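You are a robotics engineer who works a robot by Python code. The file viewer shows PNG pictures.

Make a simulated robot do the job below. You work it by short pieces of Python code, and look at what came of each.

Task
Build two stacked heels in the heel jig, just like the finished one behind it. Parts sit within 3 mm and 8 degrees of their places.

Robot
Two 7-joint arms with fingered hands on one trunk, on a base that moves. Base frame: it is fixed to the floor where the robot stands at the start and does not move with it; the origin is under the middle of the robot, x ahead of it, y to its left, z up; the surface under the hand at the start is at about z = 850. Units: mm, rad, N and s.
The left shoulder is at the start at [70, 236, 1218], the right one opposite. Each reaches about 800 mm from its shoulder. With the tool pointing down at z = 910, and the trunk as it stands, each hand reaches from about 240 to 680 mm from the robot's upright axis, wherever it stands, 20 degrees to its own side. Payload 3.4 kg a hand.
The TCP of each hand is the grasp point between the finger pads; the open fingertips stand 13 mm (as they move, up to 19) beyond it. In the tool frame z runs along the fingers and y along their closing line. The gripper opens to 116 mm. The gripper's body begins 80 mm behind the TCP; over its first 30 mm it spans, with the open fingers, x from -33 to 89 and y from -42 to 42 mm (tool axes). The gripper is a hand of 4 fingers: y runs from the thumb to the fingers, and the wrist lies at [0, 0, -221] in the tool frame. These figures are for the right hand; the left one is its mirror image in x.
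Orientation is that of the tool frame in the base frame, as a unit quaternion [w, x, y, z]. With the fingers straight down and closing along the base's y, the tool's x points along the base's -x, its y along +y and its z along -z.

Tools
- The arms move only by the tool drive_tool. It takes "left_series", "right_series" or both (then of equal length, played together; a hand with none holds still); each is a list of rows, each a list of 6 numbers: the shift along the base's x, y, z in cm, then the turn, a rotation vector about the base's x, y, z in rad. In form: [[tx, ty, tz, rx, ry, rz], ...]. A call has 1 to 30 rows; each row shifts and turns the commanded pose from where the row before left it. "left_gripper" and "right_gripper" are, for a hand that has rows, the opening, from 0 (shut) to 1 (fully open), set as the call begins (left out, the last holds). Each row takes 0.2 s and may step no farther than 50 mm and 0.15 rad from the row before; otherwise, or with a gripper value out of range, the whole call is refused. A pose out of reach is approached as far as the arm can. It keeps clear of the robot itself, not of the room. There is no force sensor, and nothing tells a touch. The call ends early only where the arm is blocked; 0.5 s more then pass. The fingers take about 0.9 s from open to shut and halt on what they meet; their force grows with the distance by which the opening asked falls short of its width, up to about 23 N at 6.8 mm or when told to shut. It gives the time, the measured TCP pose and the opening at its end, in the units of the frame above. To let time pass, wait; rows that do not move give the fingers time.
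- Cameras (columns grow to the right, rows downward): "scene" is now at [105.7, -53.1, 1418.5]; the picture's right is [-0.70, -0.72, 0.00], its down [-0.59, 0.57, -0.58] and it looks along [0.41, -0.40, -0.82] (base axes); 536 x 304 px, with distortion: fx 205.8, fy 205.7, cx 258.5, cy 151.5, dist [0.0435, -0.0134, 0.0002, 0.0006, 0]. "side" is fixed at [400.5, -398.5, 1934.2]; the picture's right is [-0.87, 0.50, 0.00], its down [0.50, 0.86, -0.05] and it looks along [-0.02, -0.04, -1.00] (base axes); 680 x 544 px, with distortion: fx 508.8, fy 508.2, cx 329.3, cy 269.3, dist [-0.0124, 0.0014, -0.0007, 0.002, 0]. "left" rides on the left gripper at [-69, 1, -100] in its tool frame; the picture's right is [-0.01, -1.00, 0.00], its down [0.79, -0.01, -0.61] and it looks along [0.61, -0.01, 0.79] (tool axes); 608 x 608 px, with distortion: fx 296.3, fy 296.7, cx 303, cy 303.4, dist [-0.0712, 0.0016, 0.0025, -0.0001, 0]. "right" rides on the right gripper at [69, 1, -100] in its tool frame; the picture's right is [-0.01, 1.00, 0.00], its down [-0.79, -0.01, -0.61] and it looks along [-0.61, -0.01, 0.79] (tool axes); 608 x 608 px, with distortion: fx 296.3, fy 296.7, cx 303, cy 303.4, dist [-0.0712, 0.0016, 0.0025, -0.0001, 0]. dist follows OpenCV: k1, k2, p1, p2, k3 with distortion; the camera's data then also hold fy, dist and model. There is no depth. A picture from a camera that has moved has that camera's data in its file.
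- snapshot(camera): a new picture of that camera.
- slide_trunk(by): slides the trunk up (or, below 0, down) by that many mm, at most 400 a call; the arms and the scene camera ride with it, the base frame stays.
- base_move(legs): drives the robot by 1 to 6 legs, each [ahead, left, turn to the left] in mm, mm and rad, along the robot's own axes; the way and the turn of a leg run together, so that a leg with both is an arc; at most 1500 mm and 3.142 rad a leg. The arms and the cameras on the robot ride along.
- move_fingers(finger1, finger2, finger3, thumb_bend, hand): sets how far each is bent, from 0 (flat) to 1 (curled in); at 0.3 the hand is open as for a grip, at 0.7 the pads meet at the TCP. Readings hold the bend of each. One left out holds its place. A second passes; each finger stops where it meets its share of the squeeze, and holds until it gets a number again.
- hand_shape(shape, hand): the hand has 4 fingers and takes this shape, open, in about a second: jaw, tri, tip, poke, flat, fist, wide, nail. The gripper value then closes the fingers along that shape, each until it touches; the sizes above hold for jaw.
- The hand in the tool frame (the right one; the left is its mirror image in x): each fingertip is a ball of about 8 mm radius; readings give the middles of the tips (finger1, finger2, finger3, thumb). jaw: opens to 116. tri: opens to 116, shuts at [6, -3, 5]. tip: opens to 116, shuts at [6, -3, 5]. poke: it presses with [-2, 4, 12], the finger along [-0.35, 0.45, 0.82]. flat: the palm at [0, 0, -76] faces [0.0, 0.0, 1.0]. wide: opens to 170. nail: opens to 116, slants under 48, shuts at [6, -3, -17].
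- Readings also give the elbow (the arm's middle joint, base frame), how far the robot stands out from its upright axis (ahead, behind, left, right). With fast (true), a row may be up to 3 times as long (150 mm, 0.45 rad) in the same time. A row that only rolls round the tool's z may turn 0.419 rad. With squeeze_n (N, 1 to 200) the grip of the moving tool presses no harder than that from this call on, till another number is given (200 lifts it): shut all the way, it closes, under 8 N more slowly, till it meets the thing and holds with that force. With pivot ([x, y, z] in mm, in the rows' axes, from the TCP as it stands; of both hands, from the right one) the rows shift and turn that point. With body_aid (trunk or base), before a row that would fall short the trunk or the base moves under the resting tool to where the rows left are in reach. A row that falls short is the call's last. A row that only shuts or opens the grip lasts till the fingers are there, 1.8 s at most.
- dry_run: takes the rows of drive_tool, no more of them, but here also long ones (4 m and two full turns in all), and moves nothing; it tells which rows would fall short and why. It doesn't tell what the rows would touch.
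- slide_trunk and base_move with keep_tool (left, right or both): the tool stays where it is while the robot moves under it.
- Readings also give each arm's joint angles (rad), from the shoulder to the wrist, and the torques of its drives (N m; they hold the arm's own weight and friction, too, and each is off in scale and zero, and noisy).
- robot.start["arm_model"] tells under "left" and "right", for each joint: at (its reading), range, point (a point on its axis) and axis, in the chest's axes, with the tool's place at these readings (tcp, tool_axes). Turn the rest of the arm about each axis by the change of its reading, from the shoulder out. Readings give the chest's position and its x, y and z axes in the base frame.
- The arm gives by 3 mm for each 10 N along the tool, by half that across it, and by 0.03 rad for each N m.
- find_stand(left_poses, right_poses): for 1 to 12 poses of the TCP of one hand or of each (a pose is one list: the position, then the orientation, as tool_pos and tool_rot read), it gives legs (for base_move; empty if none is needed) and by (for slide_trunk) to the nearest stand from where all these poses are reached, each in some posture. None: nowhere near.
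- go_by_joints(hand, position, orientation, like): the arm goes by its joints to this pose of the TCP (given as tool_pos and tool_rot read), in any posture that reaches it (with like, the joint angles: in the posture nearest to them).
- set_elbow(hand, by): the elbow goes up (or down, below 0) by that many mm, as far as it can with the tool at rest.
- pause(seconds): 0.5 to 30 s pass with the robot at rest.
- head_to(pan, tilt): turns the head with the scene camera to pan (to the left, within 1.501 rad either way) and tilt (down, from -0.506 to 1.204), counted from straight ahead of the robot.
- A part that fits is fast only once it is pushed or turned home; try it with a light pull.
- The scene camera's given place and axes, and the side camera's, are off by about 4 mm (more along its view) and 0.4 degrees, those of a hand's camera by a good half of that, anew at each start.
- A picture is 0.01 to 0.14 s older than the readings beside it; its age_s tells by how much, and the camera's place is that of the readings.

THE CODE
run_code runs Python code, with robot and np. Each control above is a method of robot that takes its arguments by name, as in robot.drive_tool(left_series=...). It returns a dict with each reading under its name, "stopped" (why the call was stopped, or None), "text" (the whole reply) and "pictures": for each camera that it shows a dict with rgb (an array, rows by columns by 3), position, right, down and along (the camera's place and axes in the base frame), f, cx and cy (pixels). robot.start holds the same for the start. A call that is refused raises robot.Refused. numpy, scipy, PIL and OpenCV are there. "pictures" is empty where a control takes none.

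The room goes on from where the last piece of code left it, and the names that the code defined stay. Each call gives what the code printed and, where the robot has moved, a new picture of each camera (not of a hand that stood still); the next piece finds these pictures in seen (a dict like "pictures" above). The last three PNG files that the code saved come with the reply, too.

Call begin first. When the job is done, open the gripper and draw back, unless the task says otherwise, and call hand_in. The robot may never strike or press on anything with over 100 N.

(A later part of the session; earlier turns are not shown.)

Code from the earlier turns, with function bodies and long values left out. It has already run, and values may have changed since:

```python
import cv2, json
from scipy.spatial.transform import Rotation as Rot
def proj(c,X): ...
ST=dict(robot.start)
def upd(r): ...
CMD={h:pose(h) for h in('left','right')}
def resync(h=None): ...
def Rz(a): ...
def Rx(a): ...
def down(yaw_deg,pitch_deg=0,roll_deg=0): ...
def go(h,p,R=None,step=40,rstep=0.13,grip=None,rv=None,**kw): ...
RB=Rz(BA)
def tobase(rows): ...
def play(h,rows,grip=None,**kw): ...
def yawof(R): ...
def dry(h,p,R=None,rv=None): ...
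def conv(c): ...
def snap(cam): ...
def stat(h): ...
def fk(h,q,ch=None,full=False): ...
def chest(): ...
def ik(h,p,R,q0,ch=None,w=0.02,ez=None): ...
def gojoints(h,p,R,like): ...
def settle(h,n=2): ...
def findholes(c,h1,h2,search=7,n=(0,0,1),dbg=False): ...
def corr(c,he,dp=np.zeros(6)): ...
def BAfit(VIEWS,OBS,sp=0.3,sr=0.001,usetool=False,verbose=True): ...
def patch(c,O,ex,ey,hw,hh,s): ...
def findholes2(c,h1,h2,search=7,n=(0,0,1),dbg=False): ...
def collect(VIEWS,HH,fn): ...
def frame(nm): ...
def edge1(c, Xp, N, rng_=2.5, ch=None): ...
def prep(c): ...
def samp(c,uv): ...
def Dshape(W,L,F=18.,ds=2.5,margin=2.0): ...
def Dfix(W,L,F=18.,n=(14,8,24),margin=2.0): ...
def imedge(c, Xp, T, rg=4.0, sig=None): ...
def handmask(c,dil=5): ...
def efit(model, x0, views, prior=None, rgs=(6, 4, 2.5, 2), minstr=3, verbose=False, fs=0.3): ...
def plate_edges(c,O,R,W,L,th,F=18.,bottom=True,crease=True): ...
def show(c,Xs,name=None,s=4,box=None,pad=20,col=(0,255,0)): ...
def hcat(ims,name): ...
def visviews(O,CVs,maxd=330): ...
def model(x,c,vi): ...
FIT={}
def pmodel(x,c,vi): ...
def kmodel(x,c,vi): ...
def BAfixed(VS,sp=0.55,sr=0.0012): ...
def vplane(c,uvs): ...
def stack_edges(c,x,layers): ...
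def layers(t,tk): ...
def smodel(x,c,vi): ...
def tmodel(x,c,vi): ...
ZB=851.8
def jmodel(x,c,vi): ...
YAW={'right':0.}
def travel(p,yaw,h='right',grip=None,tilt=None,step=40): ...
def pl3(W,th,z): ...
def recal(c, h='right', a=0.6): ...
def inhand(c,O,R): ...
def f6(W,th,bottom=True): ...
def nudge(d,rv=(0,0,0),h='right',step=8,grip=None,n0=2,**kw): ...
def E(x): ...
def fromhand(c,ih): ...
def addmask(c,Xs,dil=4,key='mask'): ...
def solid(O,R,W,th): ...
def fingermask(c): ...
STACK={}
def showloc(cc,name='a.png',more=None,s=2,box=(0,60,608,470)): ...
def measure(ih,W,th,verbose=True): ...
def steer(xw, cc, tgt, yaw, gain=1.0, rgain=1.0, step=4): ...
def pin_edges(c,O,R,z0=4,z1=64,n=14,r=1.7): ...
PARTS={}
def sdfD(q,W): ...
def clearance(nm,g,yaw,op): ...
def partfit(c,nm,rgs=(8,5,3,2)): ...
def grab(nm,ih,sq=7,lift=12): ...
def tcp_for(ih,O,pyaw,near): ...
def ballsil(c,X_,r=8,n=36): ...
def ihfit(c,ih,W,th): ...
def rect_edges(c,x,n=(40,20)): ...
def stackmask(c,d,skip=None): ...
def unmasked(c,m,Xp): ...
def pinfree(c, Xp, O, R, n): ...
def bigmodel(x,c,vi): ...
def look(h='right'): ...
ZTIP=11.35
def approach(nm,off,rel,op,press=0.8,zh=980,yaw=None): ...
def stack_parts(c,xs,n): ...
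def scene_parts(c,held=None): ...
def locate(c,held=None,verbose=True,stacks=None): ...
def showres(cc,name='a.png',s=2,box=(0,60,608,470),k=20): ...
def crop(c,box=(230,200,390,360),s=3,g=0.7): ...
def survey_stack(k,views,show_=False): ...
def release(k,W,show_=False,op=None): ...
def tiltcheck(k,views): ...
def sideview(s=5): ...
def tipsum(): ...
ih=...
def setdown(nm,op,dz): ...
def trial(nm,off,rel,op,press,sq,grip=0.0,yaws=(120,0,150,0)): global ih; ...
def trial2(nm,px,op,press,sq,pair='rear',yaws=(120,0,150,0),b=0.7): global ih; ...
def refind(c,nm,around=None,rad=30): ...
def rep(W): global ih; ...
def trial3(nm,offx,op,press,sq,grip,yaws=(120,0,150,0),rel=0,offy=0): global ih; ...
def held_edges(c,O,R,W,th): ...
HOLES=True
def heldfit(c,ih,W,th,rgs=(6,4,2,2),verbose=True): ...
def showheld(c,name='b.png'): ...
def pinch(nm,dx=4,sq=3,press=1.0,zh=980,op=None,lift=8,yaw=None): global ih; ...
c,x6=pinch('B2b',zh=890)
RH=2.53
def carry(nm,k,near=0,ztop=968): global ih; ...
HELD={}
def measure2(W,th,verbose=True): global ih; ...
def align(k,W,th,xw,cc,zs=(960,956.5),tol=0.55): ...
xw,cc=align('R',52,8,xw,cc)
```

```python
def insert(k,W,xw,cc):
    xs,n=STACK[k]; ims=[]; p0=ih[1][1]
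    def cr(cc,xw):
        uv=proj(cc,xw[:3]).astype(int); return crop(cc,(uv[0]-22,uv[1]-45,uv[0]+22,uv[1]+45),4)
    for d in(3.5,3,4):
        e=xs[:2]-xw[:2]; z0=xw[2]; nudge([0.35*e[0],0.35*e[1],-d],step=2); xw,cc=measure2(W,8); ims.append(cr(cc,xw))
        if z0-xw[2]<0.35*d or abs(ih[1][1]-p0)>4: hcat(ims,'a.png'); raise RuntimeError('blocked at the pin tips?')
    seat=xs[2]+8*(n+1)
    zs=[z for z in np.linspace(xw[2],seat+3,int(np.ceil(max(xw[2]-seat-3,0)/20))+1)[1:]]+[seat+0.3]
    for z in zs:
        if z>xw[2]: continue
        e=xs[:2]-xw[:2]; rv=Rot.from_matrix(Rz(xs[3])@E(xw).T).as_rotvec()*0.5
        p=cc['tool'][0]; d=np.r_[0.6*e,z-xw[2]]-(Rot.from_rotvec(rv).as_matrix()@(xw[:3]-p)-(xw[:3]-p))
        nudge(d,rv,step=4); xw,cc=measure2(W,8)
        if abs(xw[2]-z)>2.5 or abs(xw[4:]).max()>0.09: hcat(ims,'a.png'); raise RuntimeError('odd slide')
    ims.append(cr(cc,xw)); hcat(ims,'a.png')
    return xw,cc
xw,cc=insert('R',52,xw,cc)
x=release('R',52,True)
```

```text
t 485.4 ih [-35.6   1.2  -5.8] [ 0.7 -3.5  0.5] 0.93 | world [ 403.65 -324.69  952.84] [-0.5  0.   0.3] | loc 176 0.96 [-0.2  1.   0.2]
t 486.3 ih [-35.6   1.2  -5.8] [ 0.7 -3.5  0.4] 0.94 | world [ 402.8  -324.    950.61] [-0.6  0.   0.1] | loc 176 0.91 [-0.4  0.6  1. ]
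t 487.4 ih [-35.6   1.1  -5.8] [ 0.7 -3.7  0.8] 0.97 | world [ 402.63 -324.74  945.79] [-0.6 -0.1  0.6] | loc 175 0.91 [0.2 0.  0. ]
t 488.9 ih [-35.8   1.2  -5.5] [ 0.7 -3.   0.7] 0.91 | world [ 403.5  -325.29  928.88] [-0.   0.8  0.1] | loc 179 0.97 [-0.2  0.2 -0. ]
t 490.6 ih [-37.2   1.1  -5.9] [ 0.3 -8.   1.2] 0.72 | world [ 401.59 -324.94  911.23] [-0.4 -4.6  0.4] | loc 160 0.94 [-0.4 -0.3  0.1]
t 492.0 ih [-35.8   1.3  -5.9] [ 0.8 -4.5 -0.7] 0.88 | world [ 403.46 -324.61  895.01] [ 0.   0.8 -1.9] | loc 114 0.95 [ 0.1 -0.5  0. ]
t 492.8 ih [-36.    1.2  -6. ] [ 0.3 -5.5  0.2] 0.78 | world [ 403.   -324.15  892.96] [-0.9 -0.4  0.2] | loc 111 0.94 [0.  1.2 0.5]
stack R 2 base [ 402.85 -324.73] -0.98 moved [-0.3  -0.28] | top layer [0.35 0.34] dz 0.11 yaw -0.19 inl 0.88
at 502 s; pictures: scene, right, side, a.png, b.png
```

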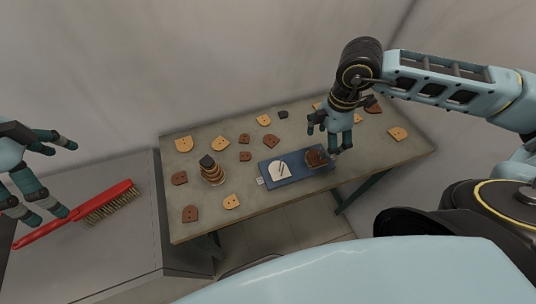

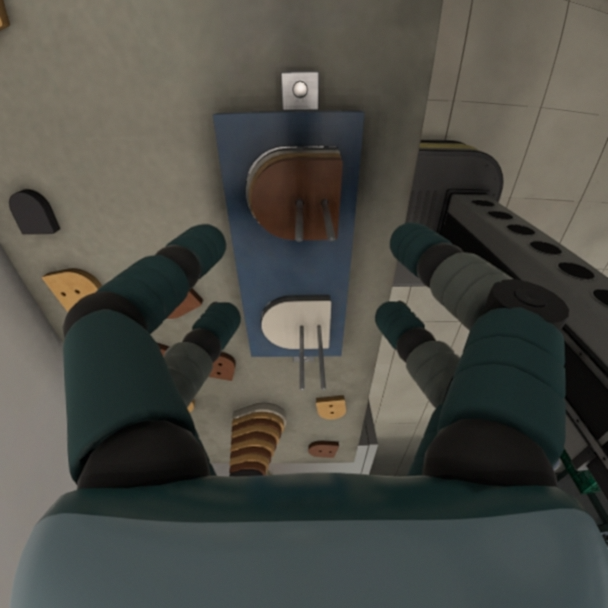

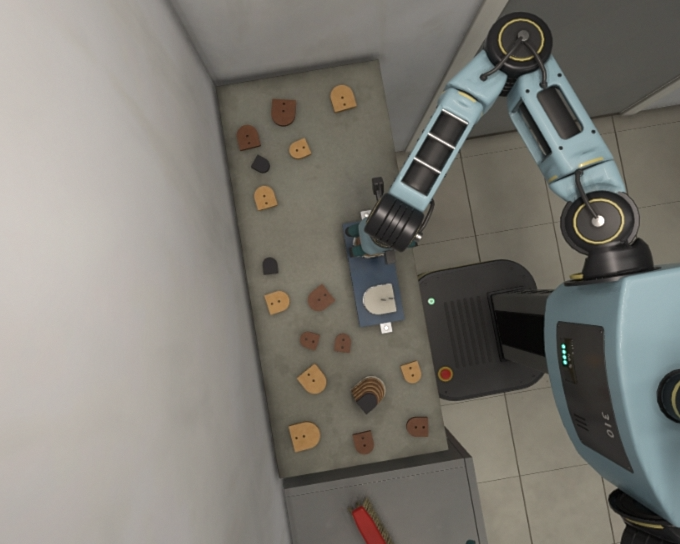

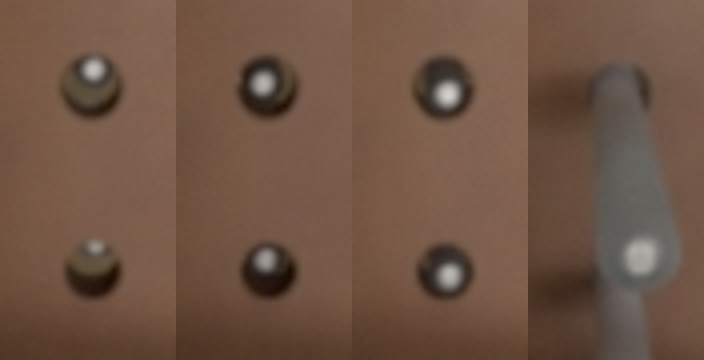

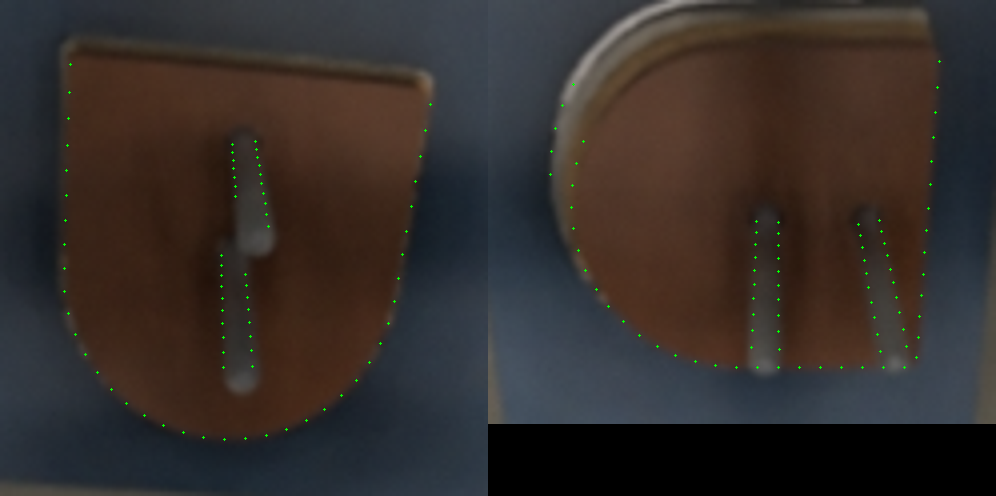

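```python
def ahead():
    x,y,h=ST['robot x, y, heading']; d=np.array([np.cos(h),np.sin(h)]); p=np.array(ST['right_tool_pos'])[:2]
    return round(ST['stands out'][0]-(p-[x,y])@d,1)
for yaw,op in((90,62),(90,40),(45,62),(0,62),(135,62),(180,62),(270,62)):
    travel([540,-420,980],yaw,grip=op/116); settle('right',3); print(yaw,op,ahead(),ST['right_gripper_width'],np.round(ST['right_joint angles'],2))
```

```text
90 62 67.1 62.3 [ 1.18  1.18 -1.13  1.61 -1.71  1.65  0.4 ]
90 40 63.0 38.9 [ 1.18  1.18 -1.13  1.61 -1.71  1.65  0.4 ]
45 62 65.5 61.3 [ 1.15  1.18 -1.1   1.61 -1.72  1.66  1.18]
0 62 47.0 61.3 [ 1.18  1.18 -1.12  1.61 -1.71  1.66  1.97]
135 62 74.7 61.6 [ 1.19  1.18 -1.13  1.61 -1.71  1.66 -0.39]
180 62 96.0 61.6 [ 1.26  1.19 -1.21  1.61 -1.68  1.64 -1.17]
270 62 67.0 61.6 [ 1.25  1.19 -1.21  1.61 -1.68  1.64 -2.74]
at 523 s; pictures: scene, right, side
```

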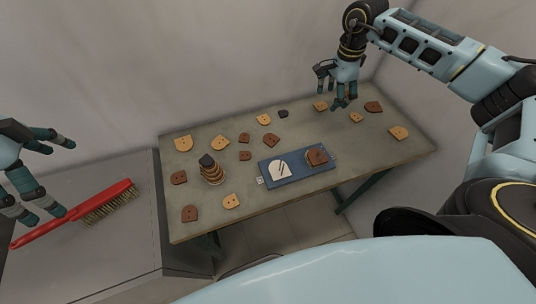

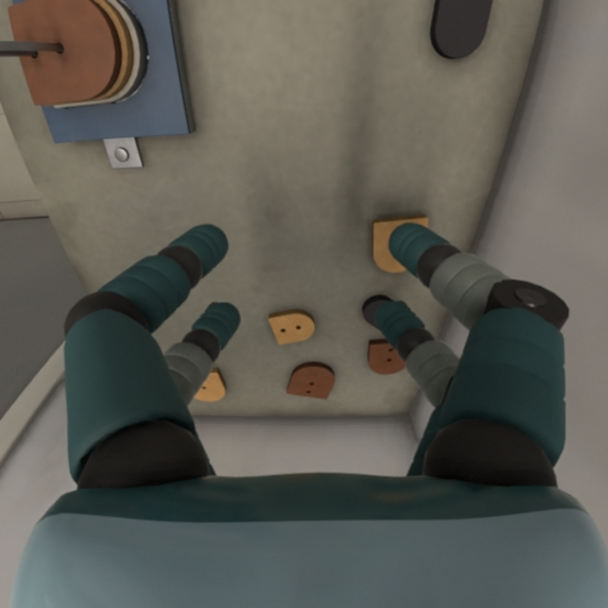

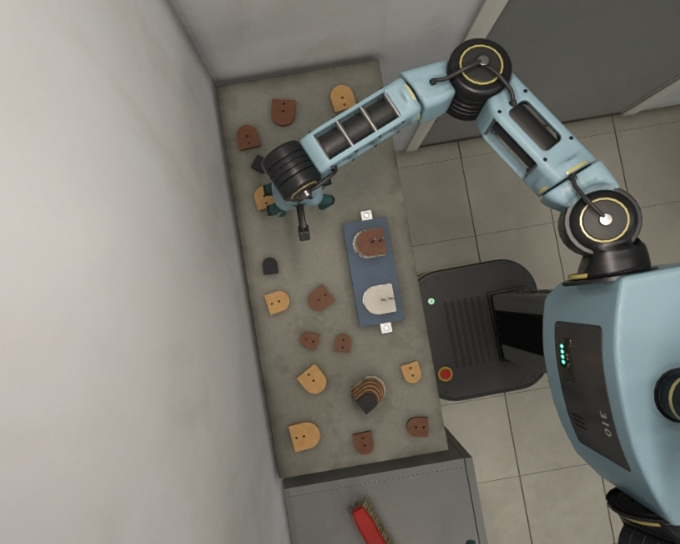

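```python
def wallok(p,yaw,m=8):
    Rr=Rz(np.radians(yaw))[:2,:2]
    pts=np.array([[-96,12],[-96,-12],[52,20],[52,-20],[30,67],[30,-67],[-30,67],[-30,-67]])@Rr.T+np.array(p[:2])
    du=687-max(pts[:,0].max(),p[0]+50); dv=min(pts[:,1].min(),p[1]-50)+728
    return round(du,1),round(dv,1)
_travel=travel
def travel(p,yaw,h='right',grip=None,tilt=None,step=40):
    p0=CMD[h][0]; y0=YAW[h]
    cl=np.array([wallok(p0+(np.array(p)-p0)*s,y0+(yaw-y0)*s) for s in np.linspace(0.02,1,40)])
    if cl.min()<7: raise RuntimeError('wall clearance %s'%cl.min(0))
    _travel(p,yaw,h,grip,tilt,step)
def slide(nm,off,rel,op,grip,path,sq=2,yaw=None,zh=980):
    """path: list of (u,v,turn) for the part's origin"""
    global ih
    pp=PARTS[nm]; W=pp['W']
    ih,c=approach(nm,off,rel,op,press=0.3,yaw=yaw,zh=zh)
    play('right',[[0]*6],squeeze_n=sq,grip=grip/116); settle('right',3); print(tipsum())
    nudge([0,0,0.9]); c=look(); ih,x6=heldfit(c,ih,W,pp['th']); z=CMD['right'][0][2]; y0=YAW['right']; e=CMD['right'][0]-c['tool'][0]
    for u,v,t in path:
        p=np.r_[u,v,0]-Rz(np.radians(y0+t))@ih[0]+e
        travel([p[0],p[1],z],y0+t,step=12); settle('right'); c=look(); ih,x6=heldfit(c,ih,W,pp['th']); print(tipsum())
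        pp['x']=x6[[0,1,3]]
        if c['hf'][0]['inl']<0.6: print('lost?'); break
    play('right',[[0]*6],grip=op/116); settle('right',2); nudge([0,0,40],step=15)
    c=look(); refind(c,nm,rad=12); pp['bad']=True
slide('T3b',(5.8,0),90,57,36,[(420,-590,0),(430,-520,60),(420,-490,90)])
```

```text
T3b yaw 7 clear {'T3b': 3.7}
 hover [-0.29  0.08] -0.2 n 38 inl 1.00
 ih [  0.95   4.87 -20.19] [-90.3    0.17   0.14] tcp z 880.0 n 60 inl 0.98
 ih [ 0.01  6.25 -6.27] [-89.7   -0.32  -0.  ] tcp z 865.9 n 62 inl 1.00
 ih [-0.23  6.24 -4.04] [-89.73  -0.22  -0.08] tcp z 863.6 n 62 inl 1.00
w 46.7 front 44.3 rear 45.5 z [3.1 3.9 4.3 4.2]
in hand [ 0.05  5.57 -3.55] [-90.15  -0.13  -0.37] world [ 417.27 -638.95  859.88] [-83.89   0.13  -0.39] n 79 med 0.12 inl 1.00
in hand [ 0.08  5.48 -3.54] [-90.1    0.01  -0.44] world [ 420.3  -590.84  859.92] [-83.92   0.19  -0.47] n 79 med 0.12 inl 1.00
w 46.5 front 44.3 rear 45.5 z [3.1 3.9 4.3 4.2]
in hand [ 0.03  5.52 -3.57] [-90.01   0.03  -0.29] world [ 427.67 -518.96  860.06] [-23.72  -0.03  -0.25] n 77 med 0.11 inl 1.00
w 46.5 front 44.3 rear 45.5 z [3.1 3.9 4.3 4.2]
in hand [ 0.11  5.48 -3.67] [-90.18  -0.03  -0.35] world [ 419.22 -489.32  860.72] [ 5.92 -0.12 -0.05] n 79 med 0.14 inl 1.00
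w 46.2 front 44.3 rear 45.5 z [3.1 3.9 4.3 4.2]
refind T3b [ 419.12 -489.38] 5.8 n 49 inl 1.00
at 548 s; pictures: scene, right, side
```

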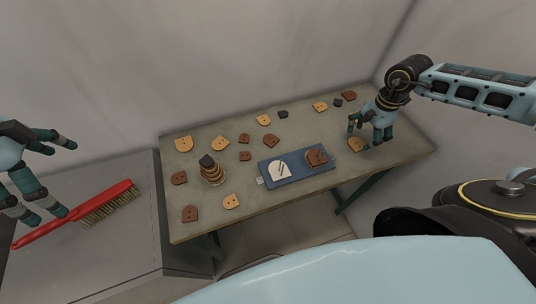

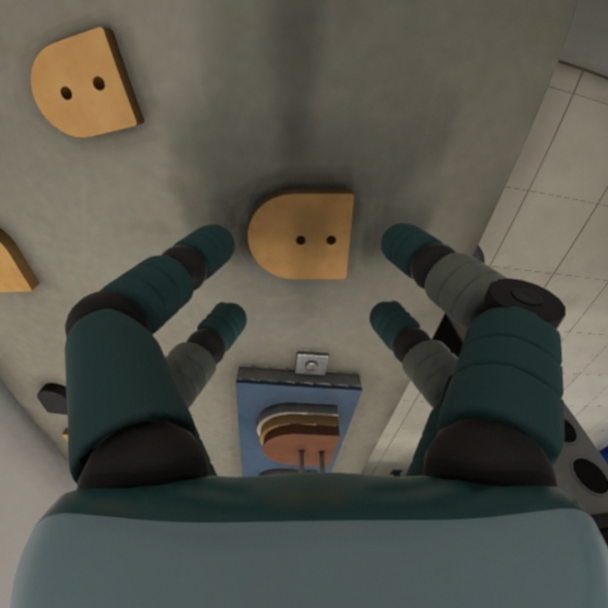

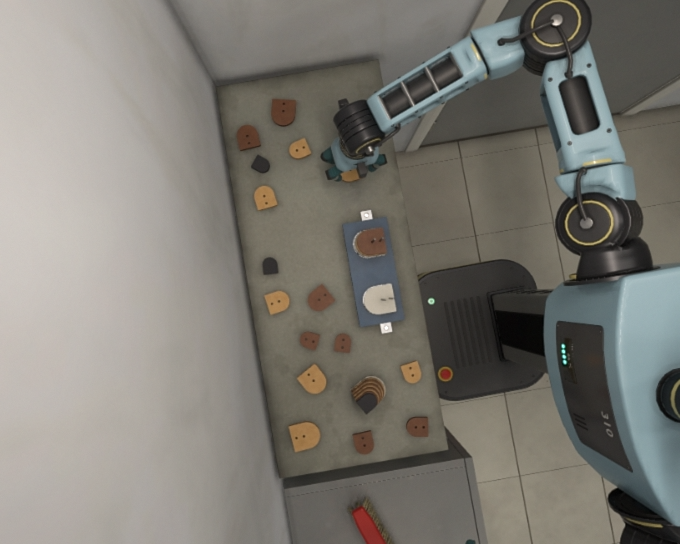

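```python
def insert(k,W,xw,cc):
    global HOLES
    xs,n=STACK[k]; ims=[]; p0=ih[1][1]; seat=xs[2]+8*(n+1)
    def cr(cc,xw):
        uv=proj(cc,xw[:3]).astype(int); return crop(cc,(uv[0]-22,uv[1]-45,uv[0]+22,uv[1]+45),3)
    for d in(3.5,3,4):
        e=xs[:2]-xw[:2]; z0=xw[2]; nudge([0.35*e[0],0.35*e[1],-d],step=2); xw,cc=measure2(W,8); ims.append(cr(cc,xw))
        if z0-xw[2]<0.35*d or abs(ih[1][1]-p0)>4: hcat(ims,'a.png'); raise RuntimeError('blocked at the pin tips?')
    ihf=(ih[0].copy(),ih[1].copy())
    zs=list(np.linspace(xw[2],seat+3,int(np.ceil(max(xw[2]-seat-3,0)/18))+1)[1:])+[seat+0.3]
    for z in zs:
        if z>xw[2]: continue
        e=xs[:2]-xw[:2]; nudge(np.r_[0.6*e,z-xw[2]],step=4)
        c=look(); x0=fromhand(c,ihf); cc=locate(c,(x0[:3],E(x0),W,8),verbose=False); xw=fromhand(cc,ihf)
        HOLES=False; i2,_=heldfit(c,ihf,W,8,rgs=(4,2,2),verbose=False); HOLES=True
        print('  slide',xw[:3],'in-hand change',(i2[0]-ihf[0]).round(1),(i2[1]-ihf[1]).round(1),'%.2f'%c['hf'][0]['inl'])
        if abs(xw[2]-z)>2.5 or np.linalg.norm(i2[0]-ihf[0])>3.5: hcat(ims,'a.png'); raise RuntimeError('odd slide')
    ims.append(cr(cc,xw)); hcat(ims,'a.png')
    return xw,cc
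def do_lift(nm,k,**kw):
    W=PARTS[nm]['W']; assert W==58-3*(STACK[k][1]+1)
    pinch(nm,**kw); xw,cc=carry(nm,k); xw,cc=align(k,W,8,xw,cc)
    if np.hypot(*(xw[:2]-STACK[k][0][:2]))>0.9: raise RuntimeError('not aligned')
    xw,cc=insert(k,W,xw,cc); return release(k,W)
x=do_lift('T3b','R',zh=900)
```

```text
T3b yaw 6 clear {'T3b': 4.2}
 hover [0.62 0.32] -0.0 n 40 inl 1.00
 ih [-34.02  -1.07 -19.51] [-0.06  0.03 -0.12] tcp z 879.1 n 40 inl 1.00
 ih [-35.09   0.19  -6.49] [-0.05  0.01 -0.09] tcp z 866.1 n 40 inl 1.00
 ih [-34.62   1.08  -3.31] [-0.01 -0.    0.01] tcp z 862.6 n 40 inl 1.00
in hand [-34.75   0.07  -3.71] [-0.73  0.29 -0.31] world [ 419.55 -489.8   860.55] [ 5.15  0.4  -0.26] n 70 med 0.09 inl 1.00
w 42.3 front 44.5 rear 33.0 z [5.5 2.9 3.5 3.9]
in hand [-34.75  -0.07  -4.35] [-0.76 -1.39 -0.74] world [ 418.78 -490.02  866.46] [ 5.13 -1.45 -0.92] n 70 med 0.08 inl 1.00
w 42.2 front 44.5 rear 33.0 z [5.5 2.9 3.5 3.9]
t 562.9 ih [-34.7  -0.1  -5.4] [-0.8 -3.2 -0.5] 1.00 | world [ 403.07 -325.8   966.89] [-0.9 -1.9 -0.1] | loc 153 0.94 [-0.6  0.1 -0.3]
t 564.0 ih [-34.8  -0.1  -5.4] [-0.8 -3.4 -0.5] 1.00 | world [ 402.59 -323.74  959.8 ] [-1.  -0.5  0.4] | loc 174 0.92 [0.2 0.8 0.4]
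t 564.9 ih [-34.8  -0.1  -5.4] [-0.8 -3.4 -0.5] 0.94 | world [ 402.43 -323.96  956.57] [-1.   0.1  0.1] | loc 174 0.94 [-1.4  0.7  1. ]
t 565.5 ih [-34.7  -0.1  -5.4] [-0.8 -3.4 -0.6] 0.97 | world [ 402.42 -324.1   956.52] [-1.   0.1 -0. ] | loc 175 0.94 [-1.5  0.6  0.9]
t 566.2 ih [-34.8  -0.1  -5.4] [-0.8 -3.5 -0.6] 0.99 | world [ 402.23 -324.81  956.11] [-0.9  0.1 -0.1] | loc 175 0.94 [-0.5 -0.3 -0.3]
t 566.9 ih [-34.8  -0.1  -5.4] [-0.8 -3.5 -0.6] 0.99 | world [ 403.25 -324.99  956.04] [-1.  -0.4 -0.2] | loc 176 0.93 [-1.   0.5  0.2]
target [ 402.85 -324.73] err [ 0.41 -0.26]
t 567.8 ih [-34.7  -0.1  -5.4] [-0.8 -3.5 -0.6] 0.96 | world [ 403.44 -324.6   952.83] [-1.  -0.4 -0.1] | loc 178 0.93 [-0.1  0.3  0.3]
t 568.7 ih [-34.8  -0.1  -5.5] [-0.8 -3.6 -0.7] 1.00 | world [ 402.65 -324.67  949.61] [-1.  -0.5 -0.2] | loc 171 0.92 [0.1 0.3 0.3]
t 569.8 ih [-34.8  -0.   -5.2] [-0.9 -2.9 -0.9] 1.00 | world [ 402.96 -324.93  945.85] [-1.   0.2 -0.5] | loc 175 0.93 [ 0.3  0.1 -0.1]
  slide [ 402.99 -324.98  931.85] in-hand change [-0.4 -0.  -0.3] [ 0.  -2.1 -0. ] 1.00
  slide [ 403.16 -324.35  917.01] in-hand change [-0.6  0.  -0.2] [ 0.1 -2.6 -0.5] 1.00
  slide [ 403.31 -324.57  903.31] in-hand change [-0.5  0.  -0.2] [ 0.  -2.7 -0.7] 1.00
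  slide [ 402.32 -325.12  900.52] in-hand change [-0.4 -0.1 -0. ] [ 0.  -2.2  0.3] 0.95
stack R 3 base [ 403.03 -324.53] -1.06 moved [0.18 0.2 ] | top layer [-0.74 -0.24] dz 0.19 yaw -0.42 inl 0.96
at 583 s; pictures: scene, right, side, a.png
```

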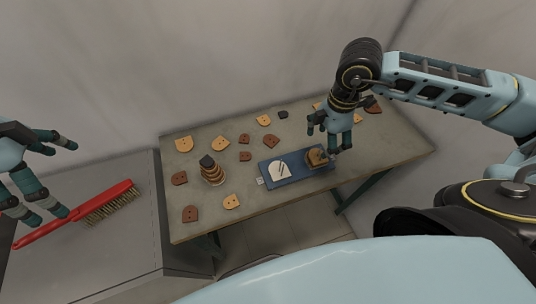

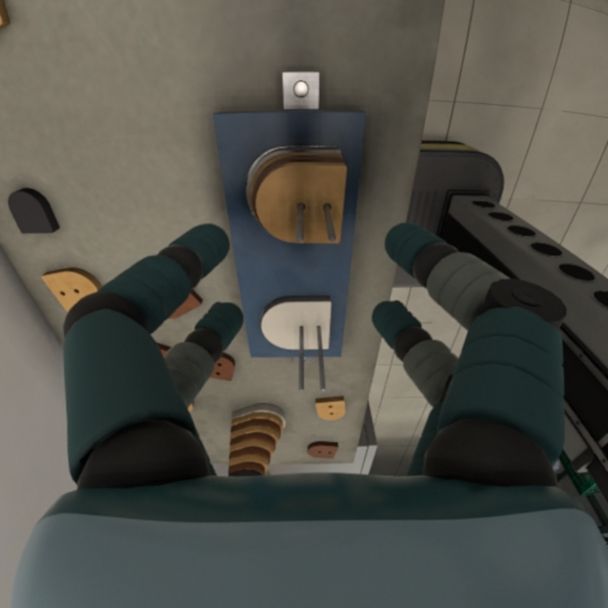

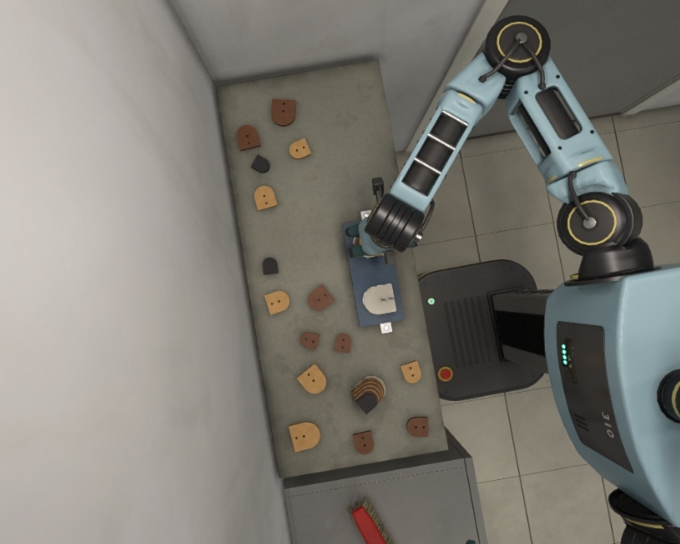

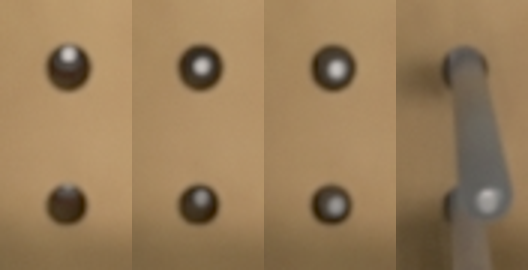

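```python
def tallclear(g,yaw):
    # camera (96 out, from 80 mm above the TCP) and knuckles against pins, stacks and the sample
    Rr=Rz(np.radians(yaw))[:2,:2]; out={}
    tall={'S':FIT['S'][:2],'R':STACK['R'][0][:2],'L':STACK['L'][0][:2]}
    for k,o in tall.items():
        q=Rr.T@(o-np.array(g[:2])); r=34 if k=='S' else 30
        cam=np.hypot(max(abs(q[0]+64)-32,0),max(abs(q[1])-15,0))-24
        kn=np.hypot(max(abs(q[0])-33,0),max(abs(q[1])-67,0))-r
        if min(cam,kn)<25: out[k]=(round(cam),round(kn))
    return out
def plan(nm,off=None,rel=0,op=None):
    pp=PARTS[nm]; W=pp['W']; x=pp['x']
    if off is None: off=(-13+W/2+4+19,0)
    g=np.r_[x[:2],0]+Rz(x[2])@[off[0],off[1],0]; yaw=(np.degrees(x[2])+rel+45)%360-45
    print(nm,x[:2].round(0),'yaw %.0f'%yaw,'tcp',g[:2].round(0),clearance(nm,g,yaw,op or W+8),'wall',wallok(g,yaw),tallclear(g,yaw))
for nm in PARTS: plan(nm)
```

```text
T1a [628.  49.] yaw 184 tcp [590.  46.] {'T1a': 4.2} wall (np.float64(0.2), np.float64(704.8)) {}
T3a [584. -69.] yaw 119 tcp [567. -39.] {'T3a': 4.2, 'S': 12.0} wall (np.float64(46.5), np.float64(599.7)) {'S': (85, -3)}
B6a [499.  80.] yaw 93 tcp [497. 110.] {'B6a': 4.2} wall (np.float64(121.2), np.float64(741.7)) {'S': (6, 57)}
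B6b [379.  71.] yaw -10 tcp [409.  66.] {'B6b': 4.2} wall (np.float64(223.8), np.float64(722.6)) {'S': (102, 15)}
T7a [375. -45.] yaw 98 tcp [371. -17.] {'T7a': 4.3} wall (np.float64(245.3), np.float64(614.5)) {'S': (69, 5)}
B8a [ 506. -127.] yaw 253 tcp [ 498. -153.] {'B8a': 4.3, 'jig': -8.0} wall (np.float64(115.7), np.float64(519.3)) {'L': (100, 14)}
B8b [ 574. -146.] yaw -28 tcp [ 598. -158.] {'B8b': 4.3} wall (np.float64(31.6), np.float64(496.6)) {}
B4a [ 533. -230.] yaw 29 tcp [ 561. -214.] {'B8b': 6.4, 'B4a': 4.2, 'T5a': -1.7} wall (np.float64(66.8), np.float64(440.8)) {}
T5a [ 631. -236.] yaw 188 tcp [ 600. -241.] {'B4a': 7.0, 'T5a': 4.2} wall (np.float64(-9.7), np.float64(416.5)) {}
T5b [ 615. -455.] yaw 278 tcp [ 620. -487.] {'T5b': 4.2, 'Kb': 5.2} wall (np.float64(-3.6), np.float64(187.0)) {}
B4b [ 632. -590.] yaw 275 tcp [ 634. -623.] {'B4b': 4.2} wall (np.float64(-16.5), np.float64(52.0)) {}
B2a [ 545. -646.] yaw 77 tcp [ 554. -611.] {'B4b': 6.4, 'B2a': 4.2, 'T7b': 4.5} wall (np.float64(61.2), np.float64(21.2)) {}
T7b [ 525. -551.] yaw 14 tcp [ 553. -544.] {'T7b': 4.3} wall (np.float64(79.1), np.float64(112.0)) {}
Ka [ 630. -315.] yaw 268 tcp [ 629. -341.] {'Ka': 4.3} wall (np.float64(-10.2), np.float64(334.5)) {}
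Kb [ 612. -531.] yaw 142 tcp [ 592. -516.] {'T5b': -0.7, 'T7b': 12.0, 'Kb': 4.3} wall (np.float64(11.8), np.float64(141.2)) {}
at 583 s; pictures: none, as the robot has not moved
```

```python
_approach=approach
def approach(nm,off,rel,op,press=0.8,zh=980,yaw=None):
    x=PARTS[nm]['x']; g=np.r_[x[:2],0]+Rz(x[2])@[off[0],off[1],0]; y=(np.degrees(x[2])+rel+45)%360-45 if yaw is None else yaw
    cl=clearance(nm,g,y,op); tc=tallclear(g,y)
    if min(cl.values(),default=9)<1.5 or any(min(v)<4 for v in tc.values()): raise RuntimeError('no room %s %s'%(cl,tc))
    return _approach(nm,off,rel,op,press,zh,yaw)
def relocate(nm,rel,dest,turn,h=25,dx=4,yaw=None,zh=980,via=None):
    global ih
    pp=PARTS[nm]; W=pp['W']; th=pp['th']; px=-13+W/2+dx; op=W+8
    ih,c=approach(nm,(px+19,0),rel,op,press=1.0,zh=zh,yaw=yaw)
    play('right',[[0]*6],squeeze_n=3,grip=(W-11)/116); settle('right',3); c=look(); ih,x6=heldfit(c,ih,W,th); ih0=ih
    nudge([0,0,9],step=3); c=look(); ih,x6=heldfit(c,ih,W,th); print(tipsum())
    if not(c['hf'][0]['inl']>0.65 and x6[2]>ZB+th+3 and abs(ih[1][2])<3): raise RuntimeError('grip failed')
    nudge([0,0,h-9],step=12,n0=0); z=CMD['right'][0][2]; y=YAW['right']+turn; e=CMD['right'][0]-c['tool'][0]
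    if via is not None: travel([via[0],via[1],z],YAW['right'],step=25)
    p=np.r_[dest,0]-Rz(np.radians(y))@ih[0]
    travel([p[0],p[1],z],y,step=25); travel([p[0],p[1],ZB+ZTIP+5],y,step=10); settle('right')
    c=look(); ih,x6=heldfit(c,ih,W,th); nudge([0,0,ZB+ZTIP+0.6-c['tool'][0][2]],step=2)
    play('right',[[0]*6],grip=op/116); settle('right',2); nudge([0,0,40],step=15)
    pp['x']=x6[[0,1,3]]; c=look(); refind(c,nm,rad=12); pp['bad']=True
relocate('T5a',180,(545,-345),0)
```

```text
T5a yaw 8 clear {'B4a': 7.0, 'T5a': 4.2}
 hover [0.28 0.01] 0.1 n 48 inl 0.94
 ih [ 32.15  -0.94 -17.93] [-179.9     0.02    0.06] tcp z 877.6 n 61 inl 1.00
 ih [31.36  0.25 -7.02] [-179.96    0.03    0.04] tcp z 865.9 n 61 inl 1.00
 ih [31.78  0.52 -3.69] [-179.88    0.03    0.03] tcp z 863.7 n 61 inl 1.00
in hand [31.57  0.53 -3.7 ] [-179.75   -0.39    0.26] world [ 632.01 -236.48  860.13] [-171.31   -0.33    0.19] n 83 med 0.14 inl 1.00
in hand [31.76  0.52 -4.41] [179.98  -2.06  -0.01] world [ 632.65 -236.34  866.66] [-171.58   -2.14   -0.06] n 83 med 0.14 inl 1.00
w 37.7 front 32.3 rear 38.6 z [3.2 4.8 3.8 4. ]
in hand [31.8   0.5  -4.76] [-179.94   -3.07    0.06] world [ 546.41 -344.64  863.87] [-171.55   -3.14    0.09] n 83 med 0.14 inl 1.00
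refind T5a [ 545.14 -345.2 ] -171.5 n 57 inl 1.00
at 602 s; pictures: scene, right, side
```

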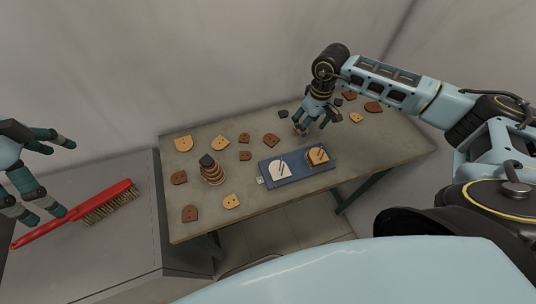

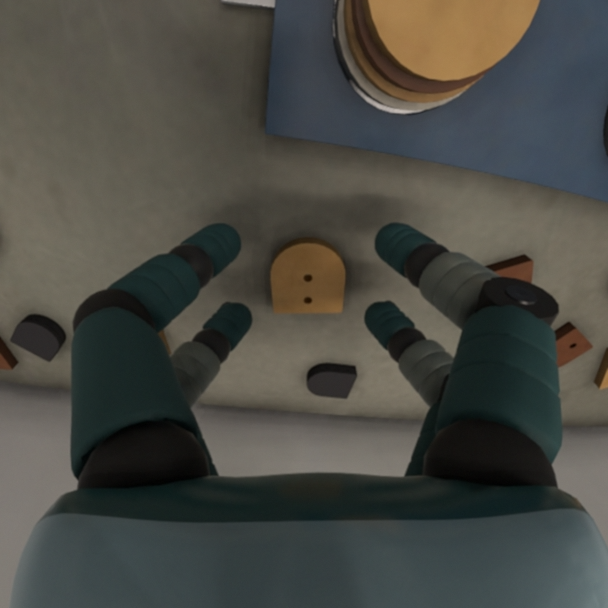

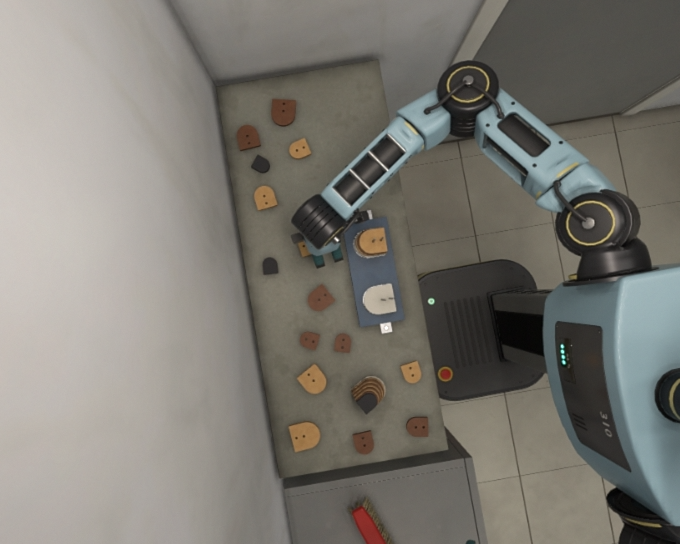

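```python
x=do_lift('B4a','R')
```

```text
B4a yaw 29 clear {'B8b': 6.4, 'B4a': 4.2}
 hover [ 0.76 -0.17] -0.4 n 40 inl 0.93
 ih [-33.53   0.29 -19.7 ] [ 0.04  0.08 -0.15] tcp z 879.6 n 40 inl 0.97
 ih [-33.18  -0.23  -6.54] [ 0.04  0.13 -0.2 ] tcp z 866.4 n 40 inl 1.00
 ih [-32.84  -0.2   -3.81] [-0.03  0.11 -0.02] tcp z 862.9 n 40 inl 1.00
in hand [-33.14  -0.02  -3.94] [-0.76  0.4  -0.3 ] world [ 532.54 -230.42  859.43] [28.33  0.35 -0.19] n 69 med 0.11 inl 0.99
w 39.7 front 41.9 rear 30.0 z [4.8 3.3 2.4 4.7]
in hand [-33.18  -0.16  -4.35] [-0.77 -1.   -1.07] world [ 532.83 -229.41  866.81] [28.33 -0.98 -1.06] n 69 med 0.09 inl 1.00
w 39.9 front 41.4 rear 30.0 z [5.7 3.3 2.4 4.7]
t 617.7 ih [-33.1  -0.3  -5.2] [-0.7 -2.2 -1.1] 0.96 | world [ 402.83 -324.46  968.73] [-0.9 -1.  -0. ] | loc 120 1.00 [0.1 0.9 0.7]
t 618.8 ih [-33.1  -0.3  -5.2] [-0.7 -2.1 -0.9] 0.94 | world [ 403.22 -324.88  959.36] [-0.9 -0.4  0.3] | loc 136 0.98 [-0.1  1.   0.7]
t 619.5 ih [-33.1  -0.3  -5.2] [-0.7 -2.2 -0.9] 0.97 | world [ 402.97 -324.64  956.38] [-1.  -0.3 -0.1] | loc 133 0.95 [0.6 0.6 0.1]
target [ 403.03 -324.53] err [-0.06 -0.11]
t 620.4 ih [-33.1  -0.3  -5.2] [-0.8 -2.2 -0.8] 0.94 | world [ 403.27 -324.29  951.91] [-1.  -0.2 -0.1] | loc 137 0.96 [-0.2  1.  -0.5]
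t 621.3 ih [-33.1  -0.3  -5.3] [-0.7 -2.1 -0.8] 0.97 | world [ 403.13 -324.94  949.92] [-0.9 -0.2  0. ] | loc 137 0.98 [0.1 0.8 0.2]
t 622.4 ih [-33.1  -0.3  -5.2] [-0.8 -1.9 -0.6] 1.00 | world [ 403.52 -325.26  946.21] [-1.   0.   0.2] | loc 138 0.95 [1.1 1.  0.4]
  slide [ 402.73 -324.31  928.27] in-hand change [-0.2 -0.  -0. ] [ 0.1 -0.6 -0.4] 0.95
  slide [ 402.57 -324.65  910.71] in-hand change [-1.1 -0.   0.5] [ 0.1 -2.3 -0.1] 0.97
  slide [ 403.22 -324.64  907.98] in-hand change [-1.7 -0.3  0.8] [ 0.  -3.3  0.8] 0.97
stack R 4 base [ 402.61 -324.57] -0.11 moved [-0.42 -0.04] | top layer [ 0.58 -0.41] dz 0.12 yaw -1.37 inl 0.89
at 635 s; pictures: scene, right, side, a.png
```

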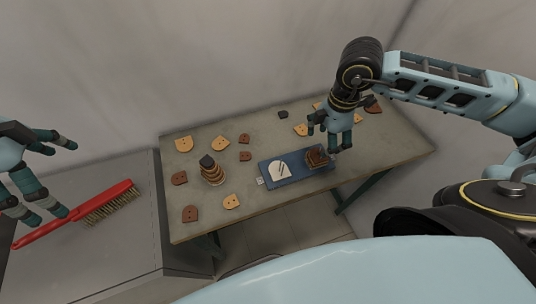

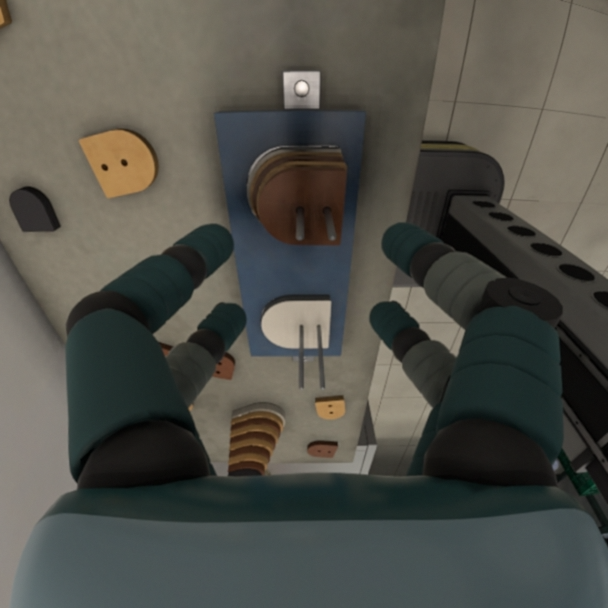

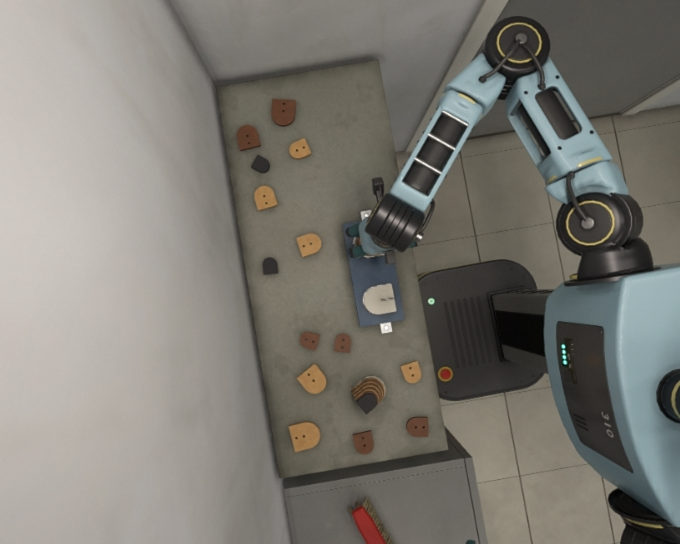

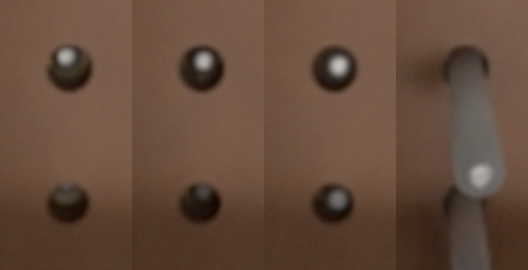

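```python
STACK['R']=(np.array([402.8,-324.55,876.06,np.radians(-0.6)]),4)
x=do_lift('T5a','R')
```

```text
T5a yaw 188 clear {'T5a': 4.2}
 hover [-1.12  1.17] -0.0 n 40 inl 1.00
 ih [-32.82  -1.27 -19.34] [0.12 0.14 0.08] tcp z 879.1 n 40 inl 1.00
 ih [-31.67   1.04  -6.59] [ 0.08  0.19 -0.04] tcp z 866.8 n 40 inl 1.00
 ih [-31.5    1.52  -3.58] [0.02 0.07 0.06] tcp z 863.4 n 40 inl 1.00
in hand [-31.64   0.84  -3.85] [-0.68  0.67 -0.17] world [ 545.06 -344.36  859.26] [-172.17    0.63   -0.01] n 68 med 0.07 inl 1.00
w 35.7 front 38.0 rear 26.0 z [5.  4.  1.7 4.1]
in hand [-31.69   0.74  -4.3 ] [-0.61 -0.69 -0.82] world [ 544.76 -345.25  868.51] [-172.15   -0.78   -0.86] n 69 med 0.08 inl 1.00
w 35.9 front 38.0 rear 26.0 z [5.  4.  1.7 4.1]
t 654.3 ih [-31.8   0.7  -5. ] [-0.8 -1.6 -0.9] 1.00 | world [ 402.04 -325.7   968.58] [-0.5 -0.9  0.1] | loc 120 0.97 [-0.4  0.   0.4]
t 655.4 ih [-31.9   0.7  -5. ] [-0.7 -1.6 -0.9] 0.99 | world [ 402.35 -325.46  959.48] [-0.6 -0.2 -0.2] | loc 117 0.97 [-0.2  0.3  0. ]
t 656.1 ih [-31.9   0.7  -4.9] [-0.7 -1.7 -1. ] 0.97 | world [ 402.96 -324.97  956.41] [-0.5 -0.3 -0.2] | loc 134 0.98 [ 0.1  1.  -0.1]
target [ 402.8  -324.55] err [ 0.16 -0.42]
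t 657.0 ih [-31.8   0.7  -4.7] [-0.6 -0.7 -1. ] 0.97 | world [ 402.35 -324.04  952.43] [-0.4  0.7 -0.3] | loc 136 0.96 [ 0.2  0.4 -0.4]
t 657.9 ih [-31.9   0.7  -5. ] [-0.8 -1.7 -1. ] 0.99 | world [ 402.43 -324.03  950.38] [-0.6 -0.3 -0.3] | loc 135 0.96 [-0.5  0.4 -0.4]
t 659.0 ih [-31.9   0.7  -5. ] [-0.7 -1.9 -1.1] 1.00 | world [ 403.45 -324.54  946.91] [-0.5 -0.5 -0.4] | loc 135 0.97 [ 0.3 -0.3 -0.3]
  slide [ 403.31 -324.92  931.62] in-hand change [-0.4  0.   0.1] [-0.  -1.2 -0.1] 1.00
  slide [ 402.61 -324.54  919.81] in-hand change [-1.  -0.1  0.3] [-0.3 -3.3  0.3] 0.85
  slide [ 402.5  -324.99  916.62] in-hand change [-1.4 -0.2  0.2] [-0.5 -5.4  0.9] 0.97
stack R 5 base [ 403.06 -324.42] -0.80 moved [0.26 0.13] | top layer [-0.72 -0.43] dz 0.22 yaw -0.06 inl 0.92
at 671 s; pictures: scene, right, side, a.png
```

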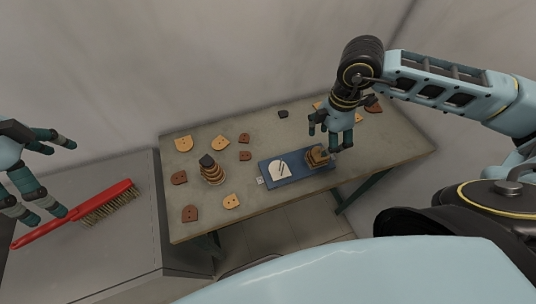

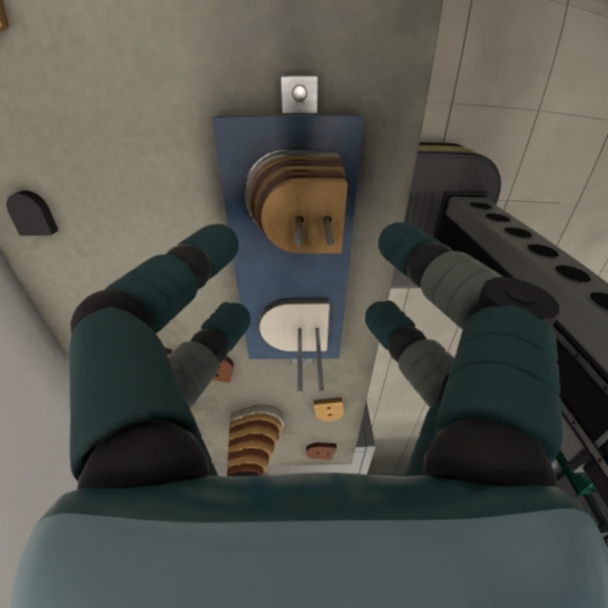

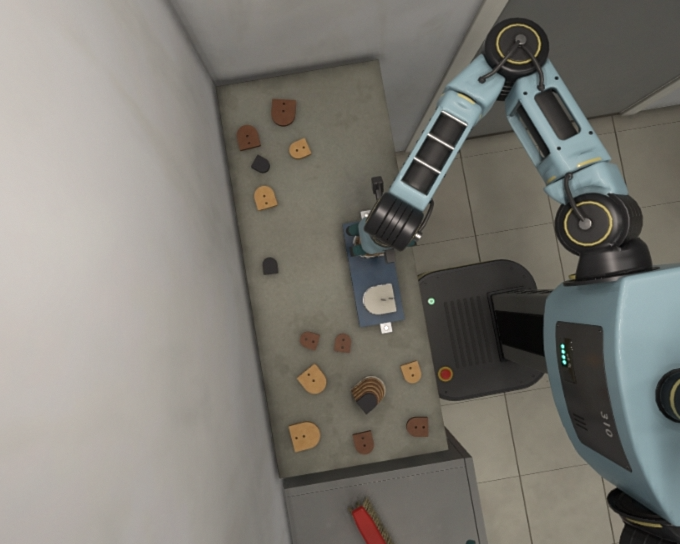

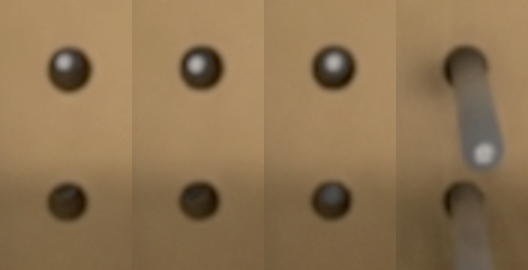

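```python
go('left',[390,350,1180],down(90)); travel([420,-330,1070],90)
upd(robot.slide_trunk(by=-80)); resync()
upd(robot.base_move(legs=[[35,0,0]])); resync(); YAW['right']=yawof(CMD['right'][1])
stat('right'); stat('left'); print(chest()[0],ST['robot x, y, heading'])
travel([440,-270,985],0); settle('right'); c=look(); cc=locate(c); recal(c)
for nm,p,y in(('B6a',[497,110,980],93),('T1a',[590,46,980],4),('B4b',[613,-589,980],5),('B2a',[554,-611,980],77)): print(nm,dry('right',p,down(y))[:160].split('\n')[0])
```

```text
right pos [ 454.  -330.9  990.5] yaw 90.1 err [0. 0. 0.] roterr [0. 0. 0.] w 52.9 elbow [ 244. -530. 1116.] q [ 1.02  1.33 -0.73  2.21 -1.48  1.9   0.85]
left pos [ 425.1  352.2 1102.1] yaw 89.9 err [0. 0. 0.] roterr [0. 0. 0.] w 115.9 elbow [ 181.  471. 1182.] q [ 2.94  1.46 -2.38  2.01 -1.21  2.02  0.56]
[  87.64  -33.13 1138.7 ] [68.6, -57.4, -0.344]
loc [ 0.42  0.18 -0.17] [0.02 0.   0.04] n 176 med 0.15 inl 0.86
B6a every row is in reach
T1a every row is in reach
B4b every row is in reach
B2a every row is in reach
at 681 s; pictures: scene, right, left, side
```

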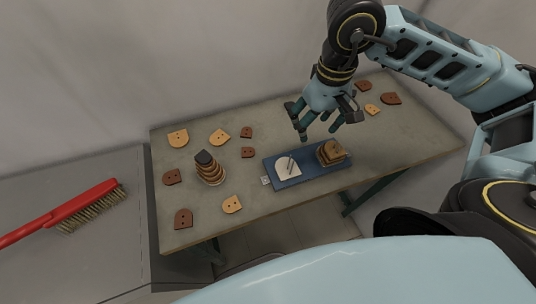

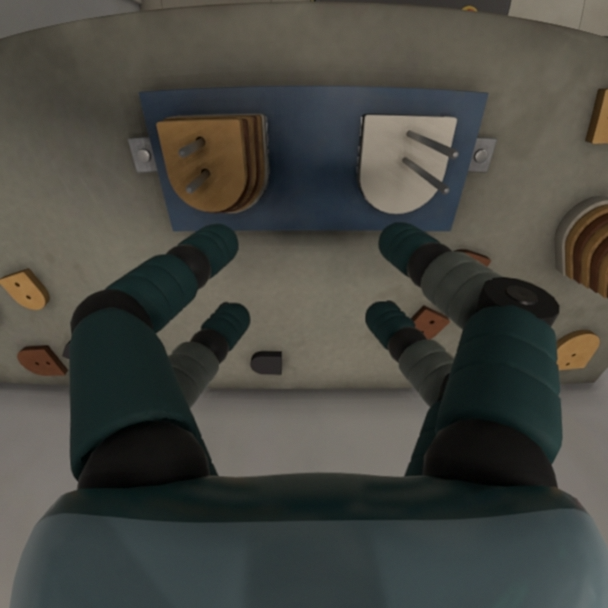

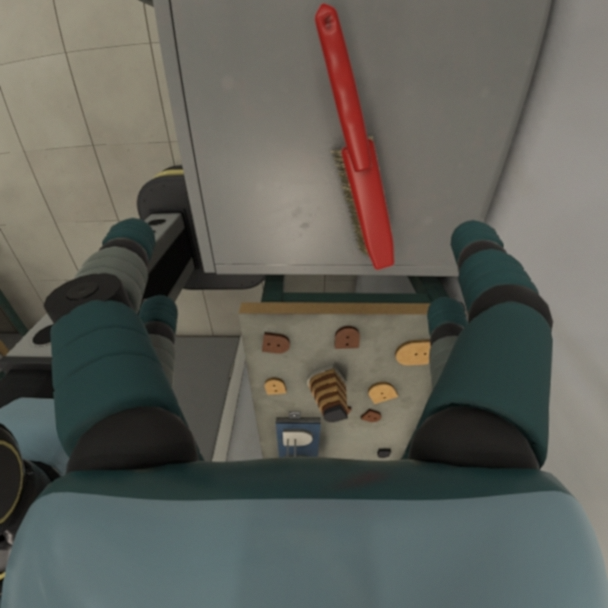

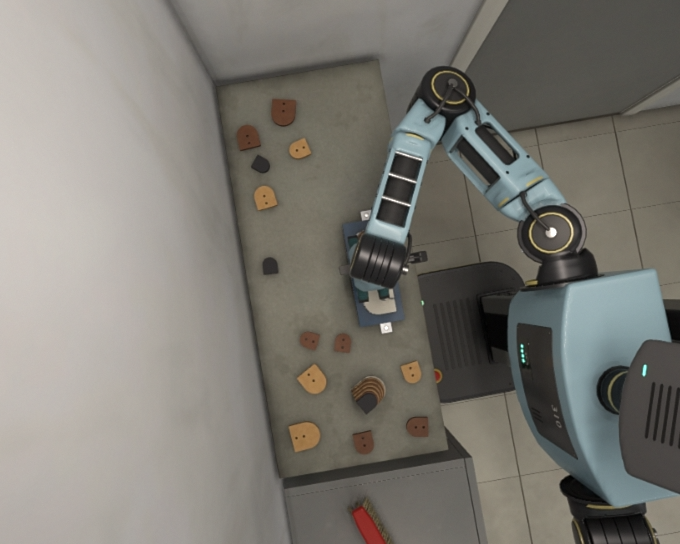

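```python
upd(robot.set_elbow(hand='right',by=60)); stat('right')
_play=play
def play(h,rows,grip=None,**kw):
    r=_play(h,rows,grip,**kw)
    if h=='right':
        e=RB.T@np.array(ST['right_elbow'])
        if (e[2]<1050 and e[0]>230) or e[1]<-625: print('elbow',e); raise RuntimeError('elbow low or near the wall')
    return r
travel([470,-100,985],93); stat('right'); travel([497,110,985],93); settle('right'); stat('right')
```

```text
right pos [ 439.6 -270.4  984. ] yaw 0.1 err [-0.2 -0.4 -1. ] roterr [-0.06 -0.    0.04] w 52.9 elbow [ 269. -521. 1167.] q [ 1.85  1.26 -1.61  2.3  -1.35  1.69  2.63]
right pos [ 469.5 -100.1  983.6] yaw 93.2 err [-0.5 -0.1 -1.4] roterr [0.35 0.32 0.15] w 52.9 elbow [ 393. -399. 1187.] q [ 1.77  0.6  -1.55  2.01 -1.36  1.62  1.37]
right pos [498.1 107.2 984.4] yaw 93.1 err [ 1.1 -2.8 -0.6] roterr [0.13 0.19 0.09] w 52.9 elbow [ 417. -189. 1189.] q [ 1.76 -0.18 -1.56  1.21 -1.39  1.61  1.35]
at 688 s; pictures: scene, right, side
```

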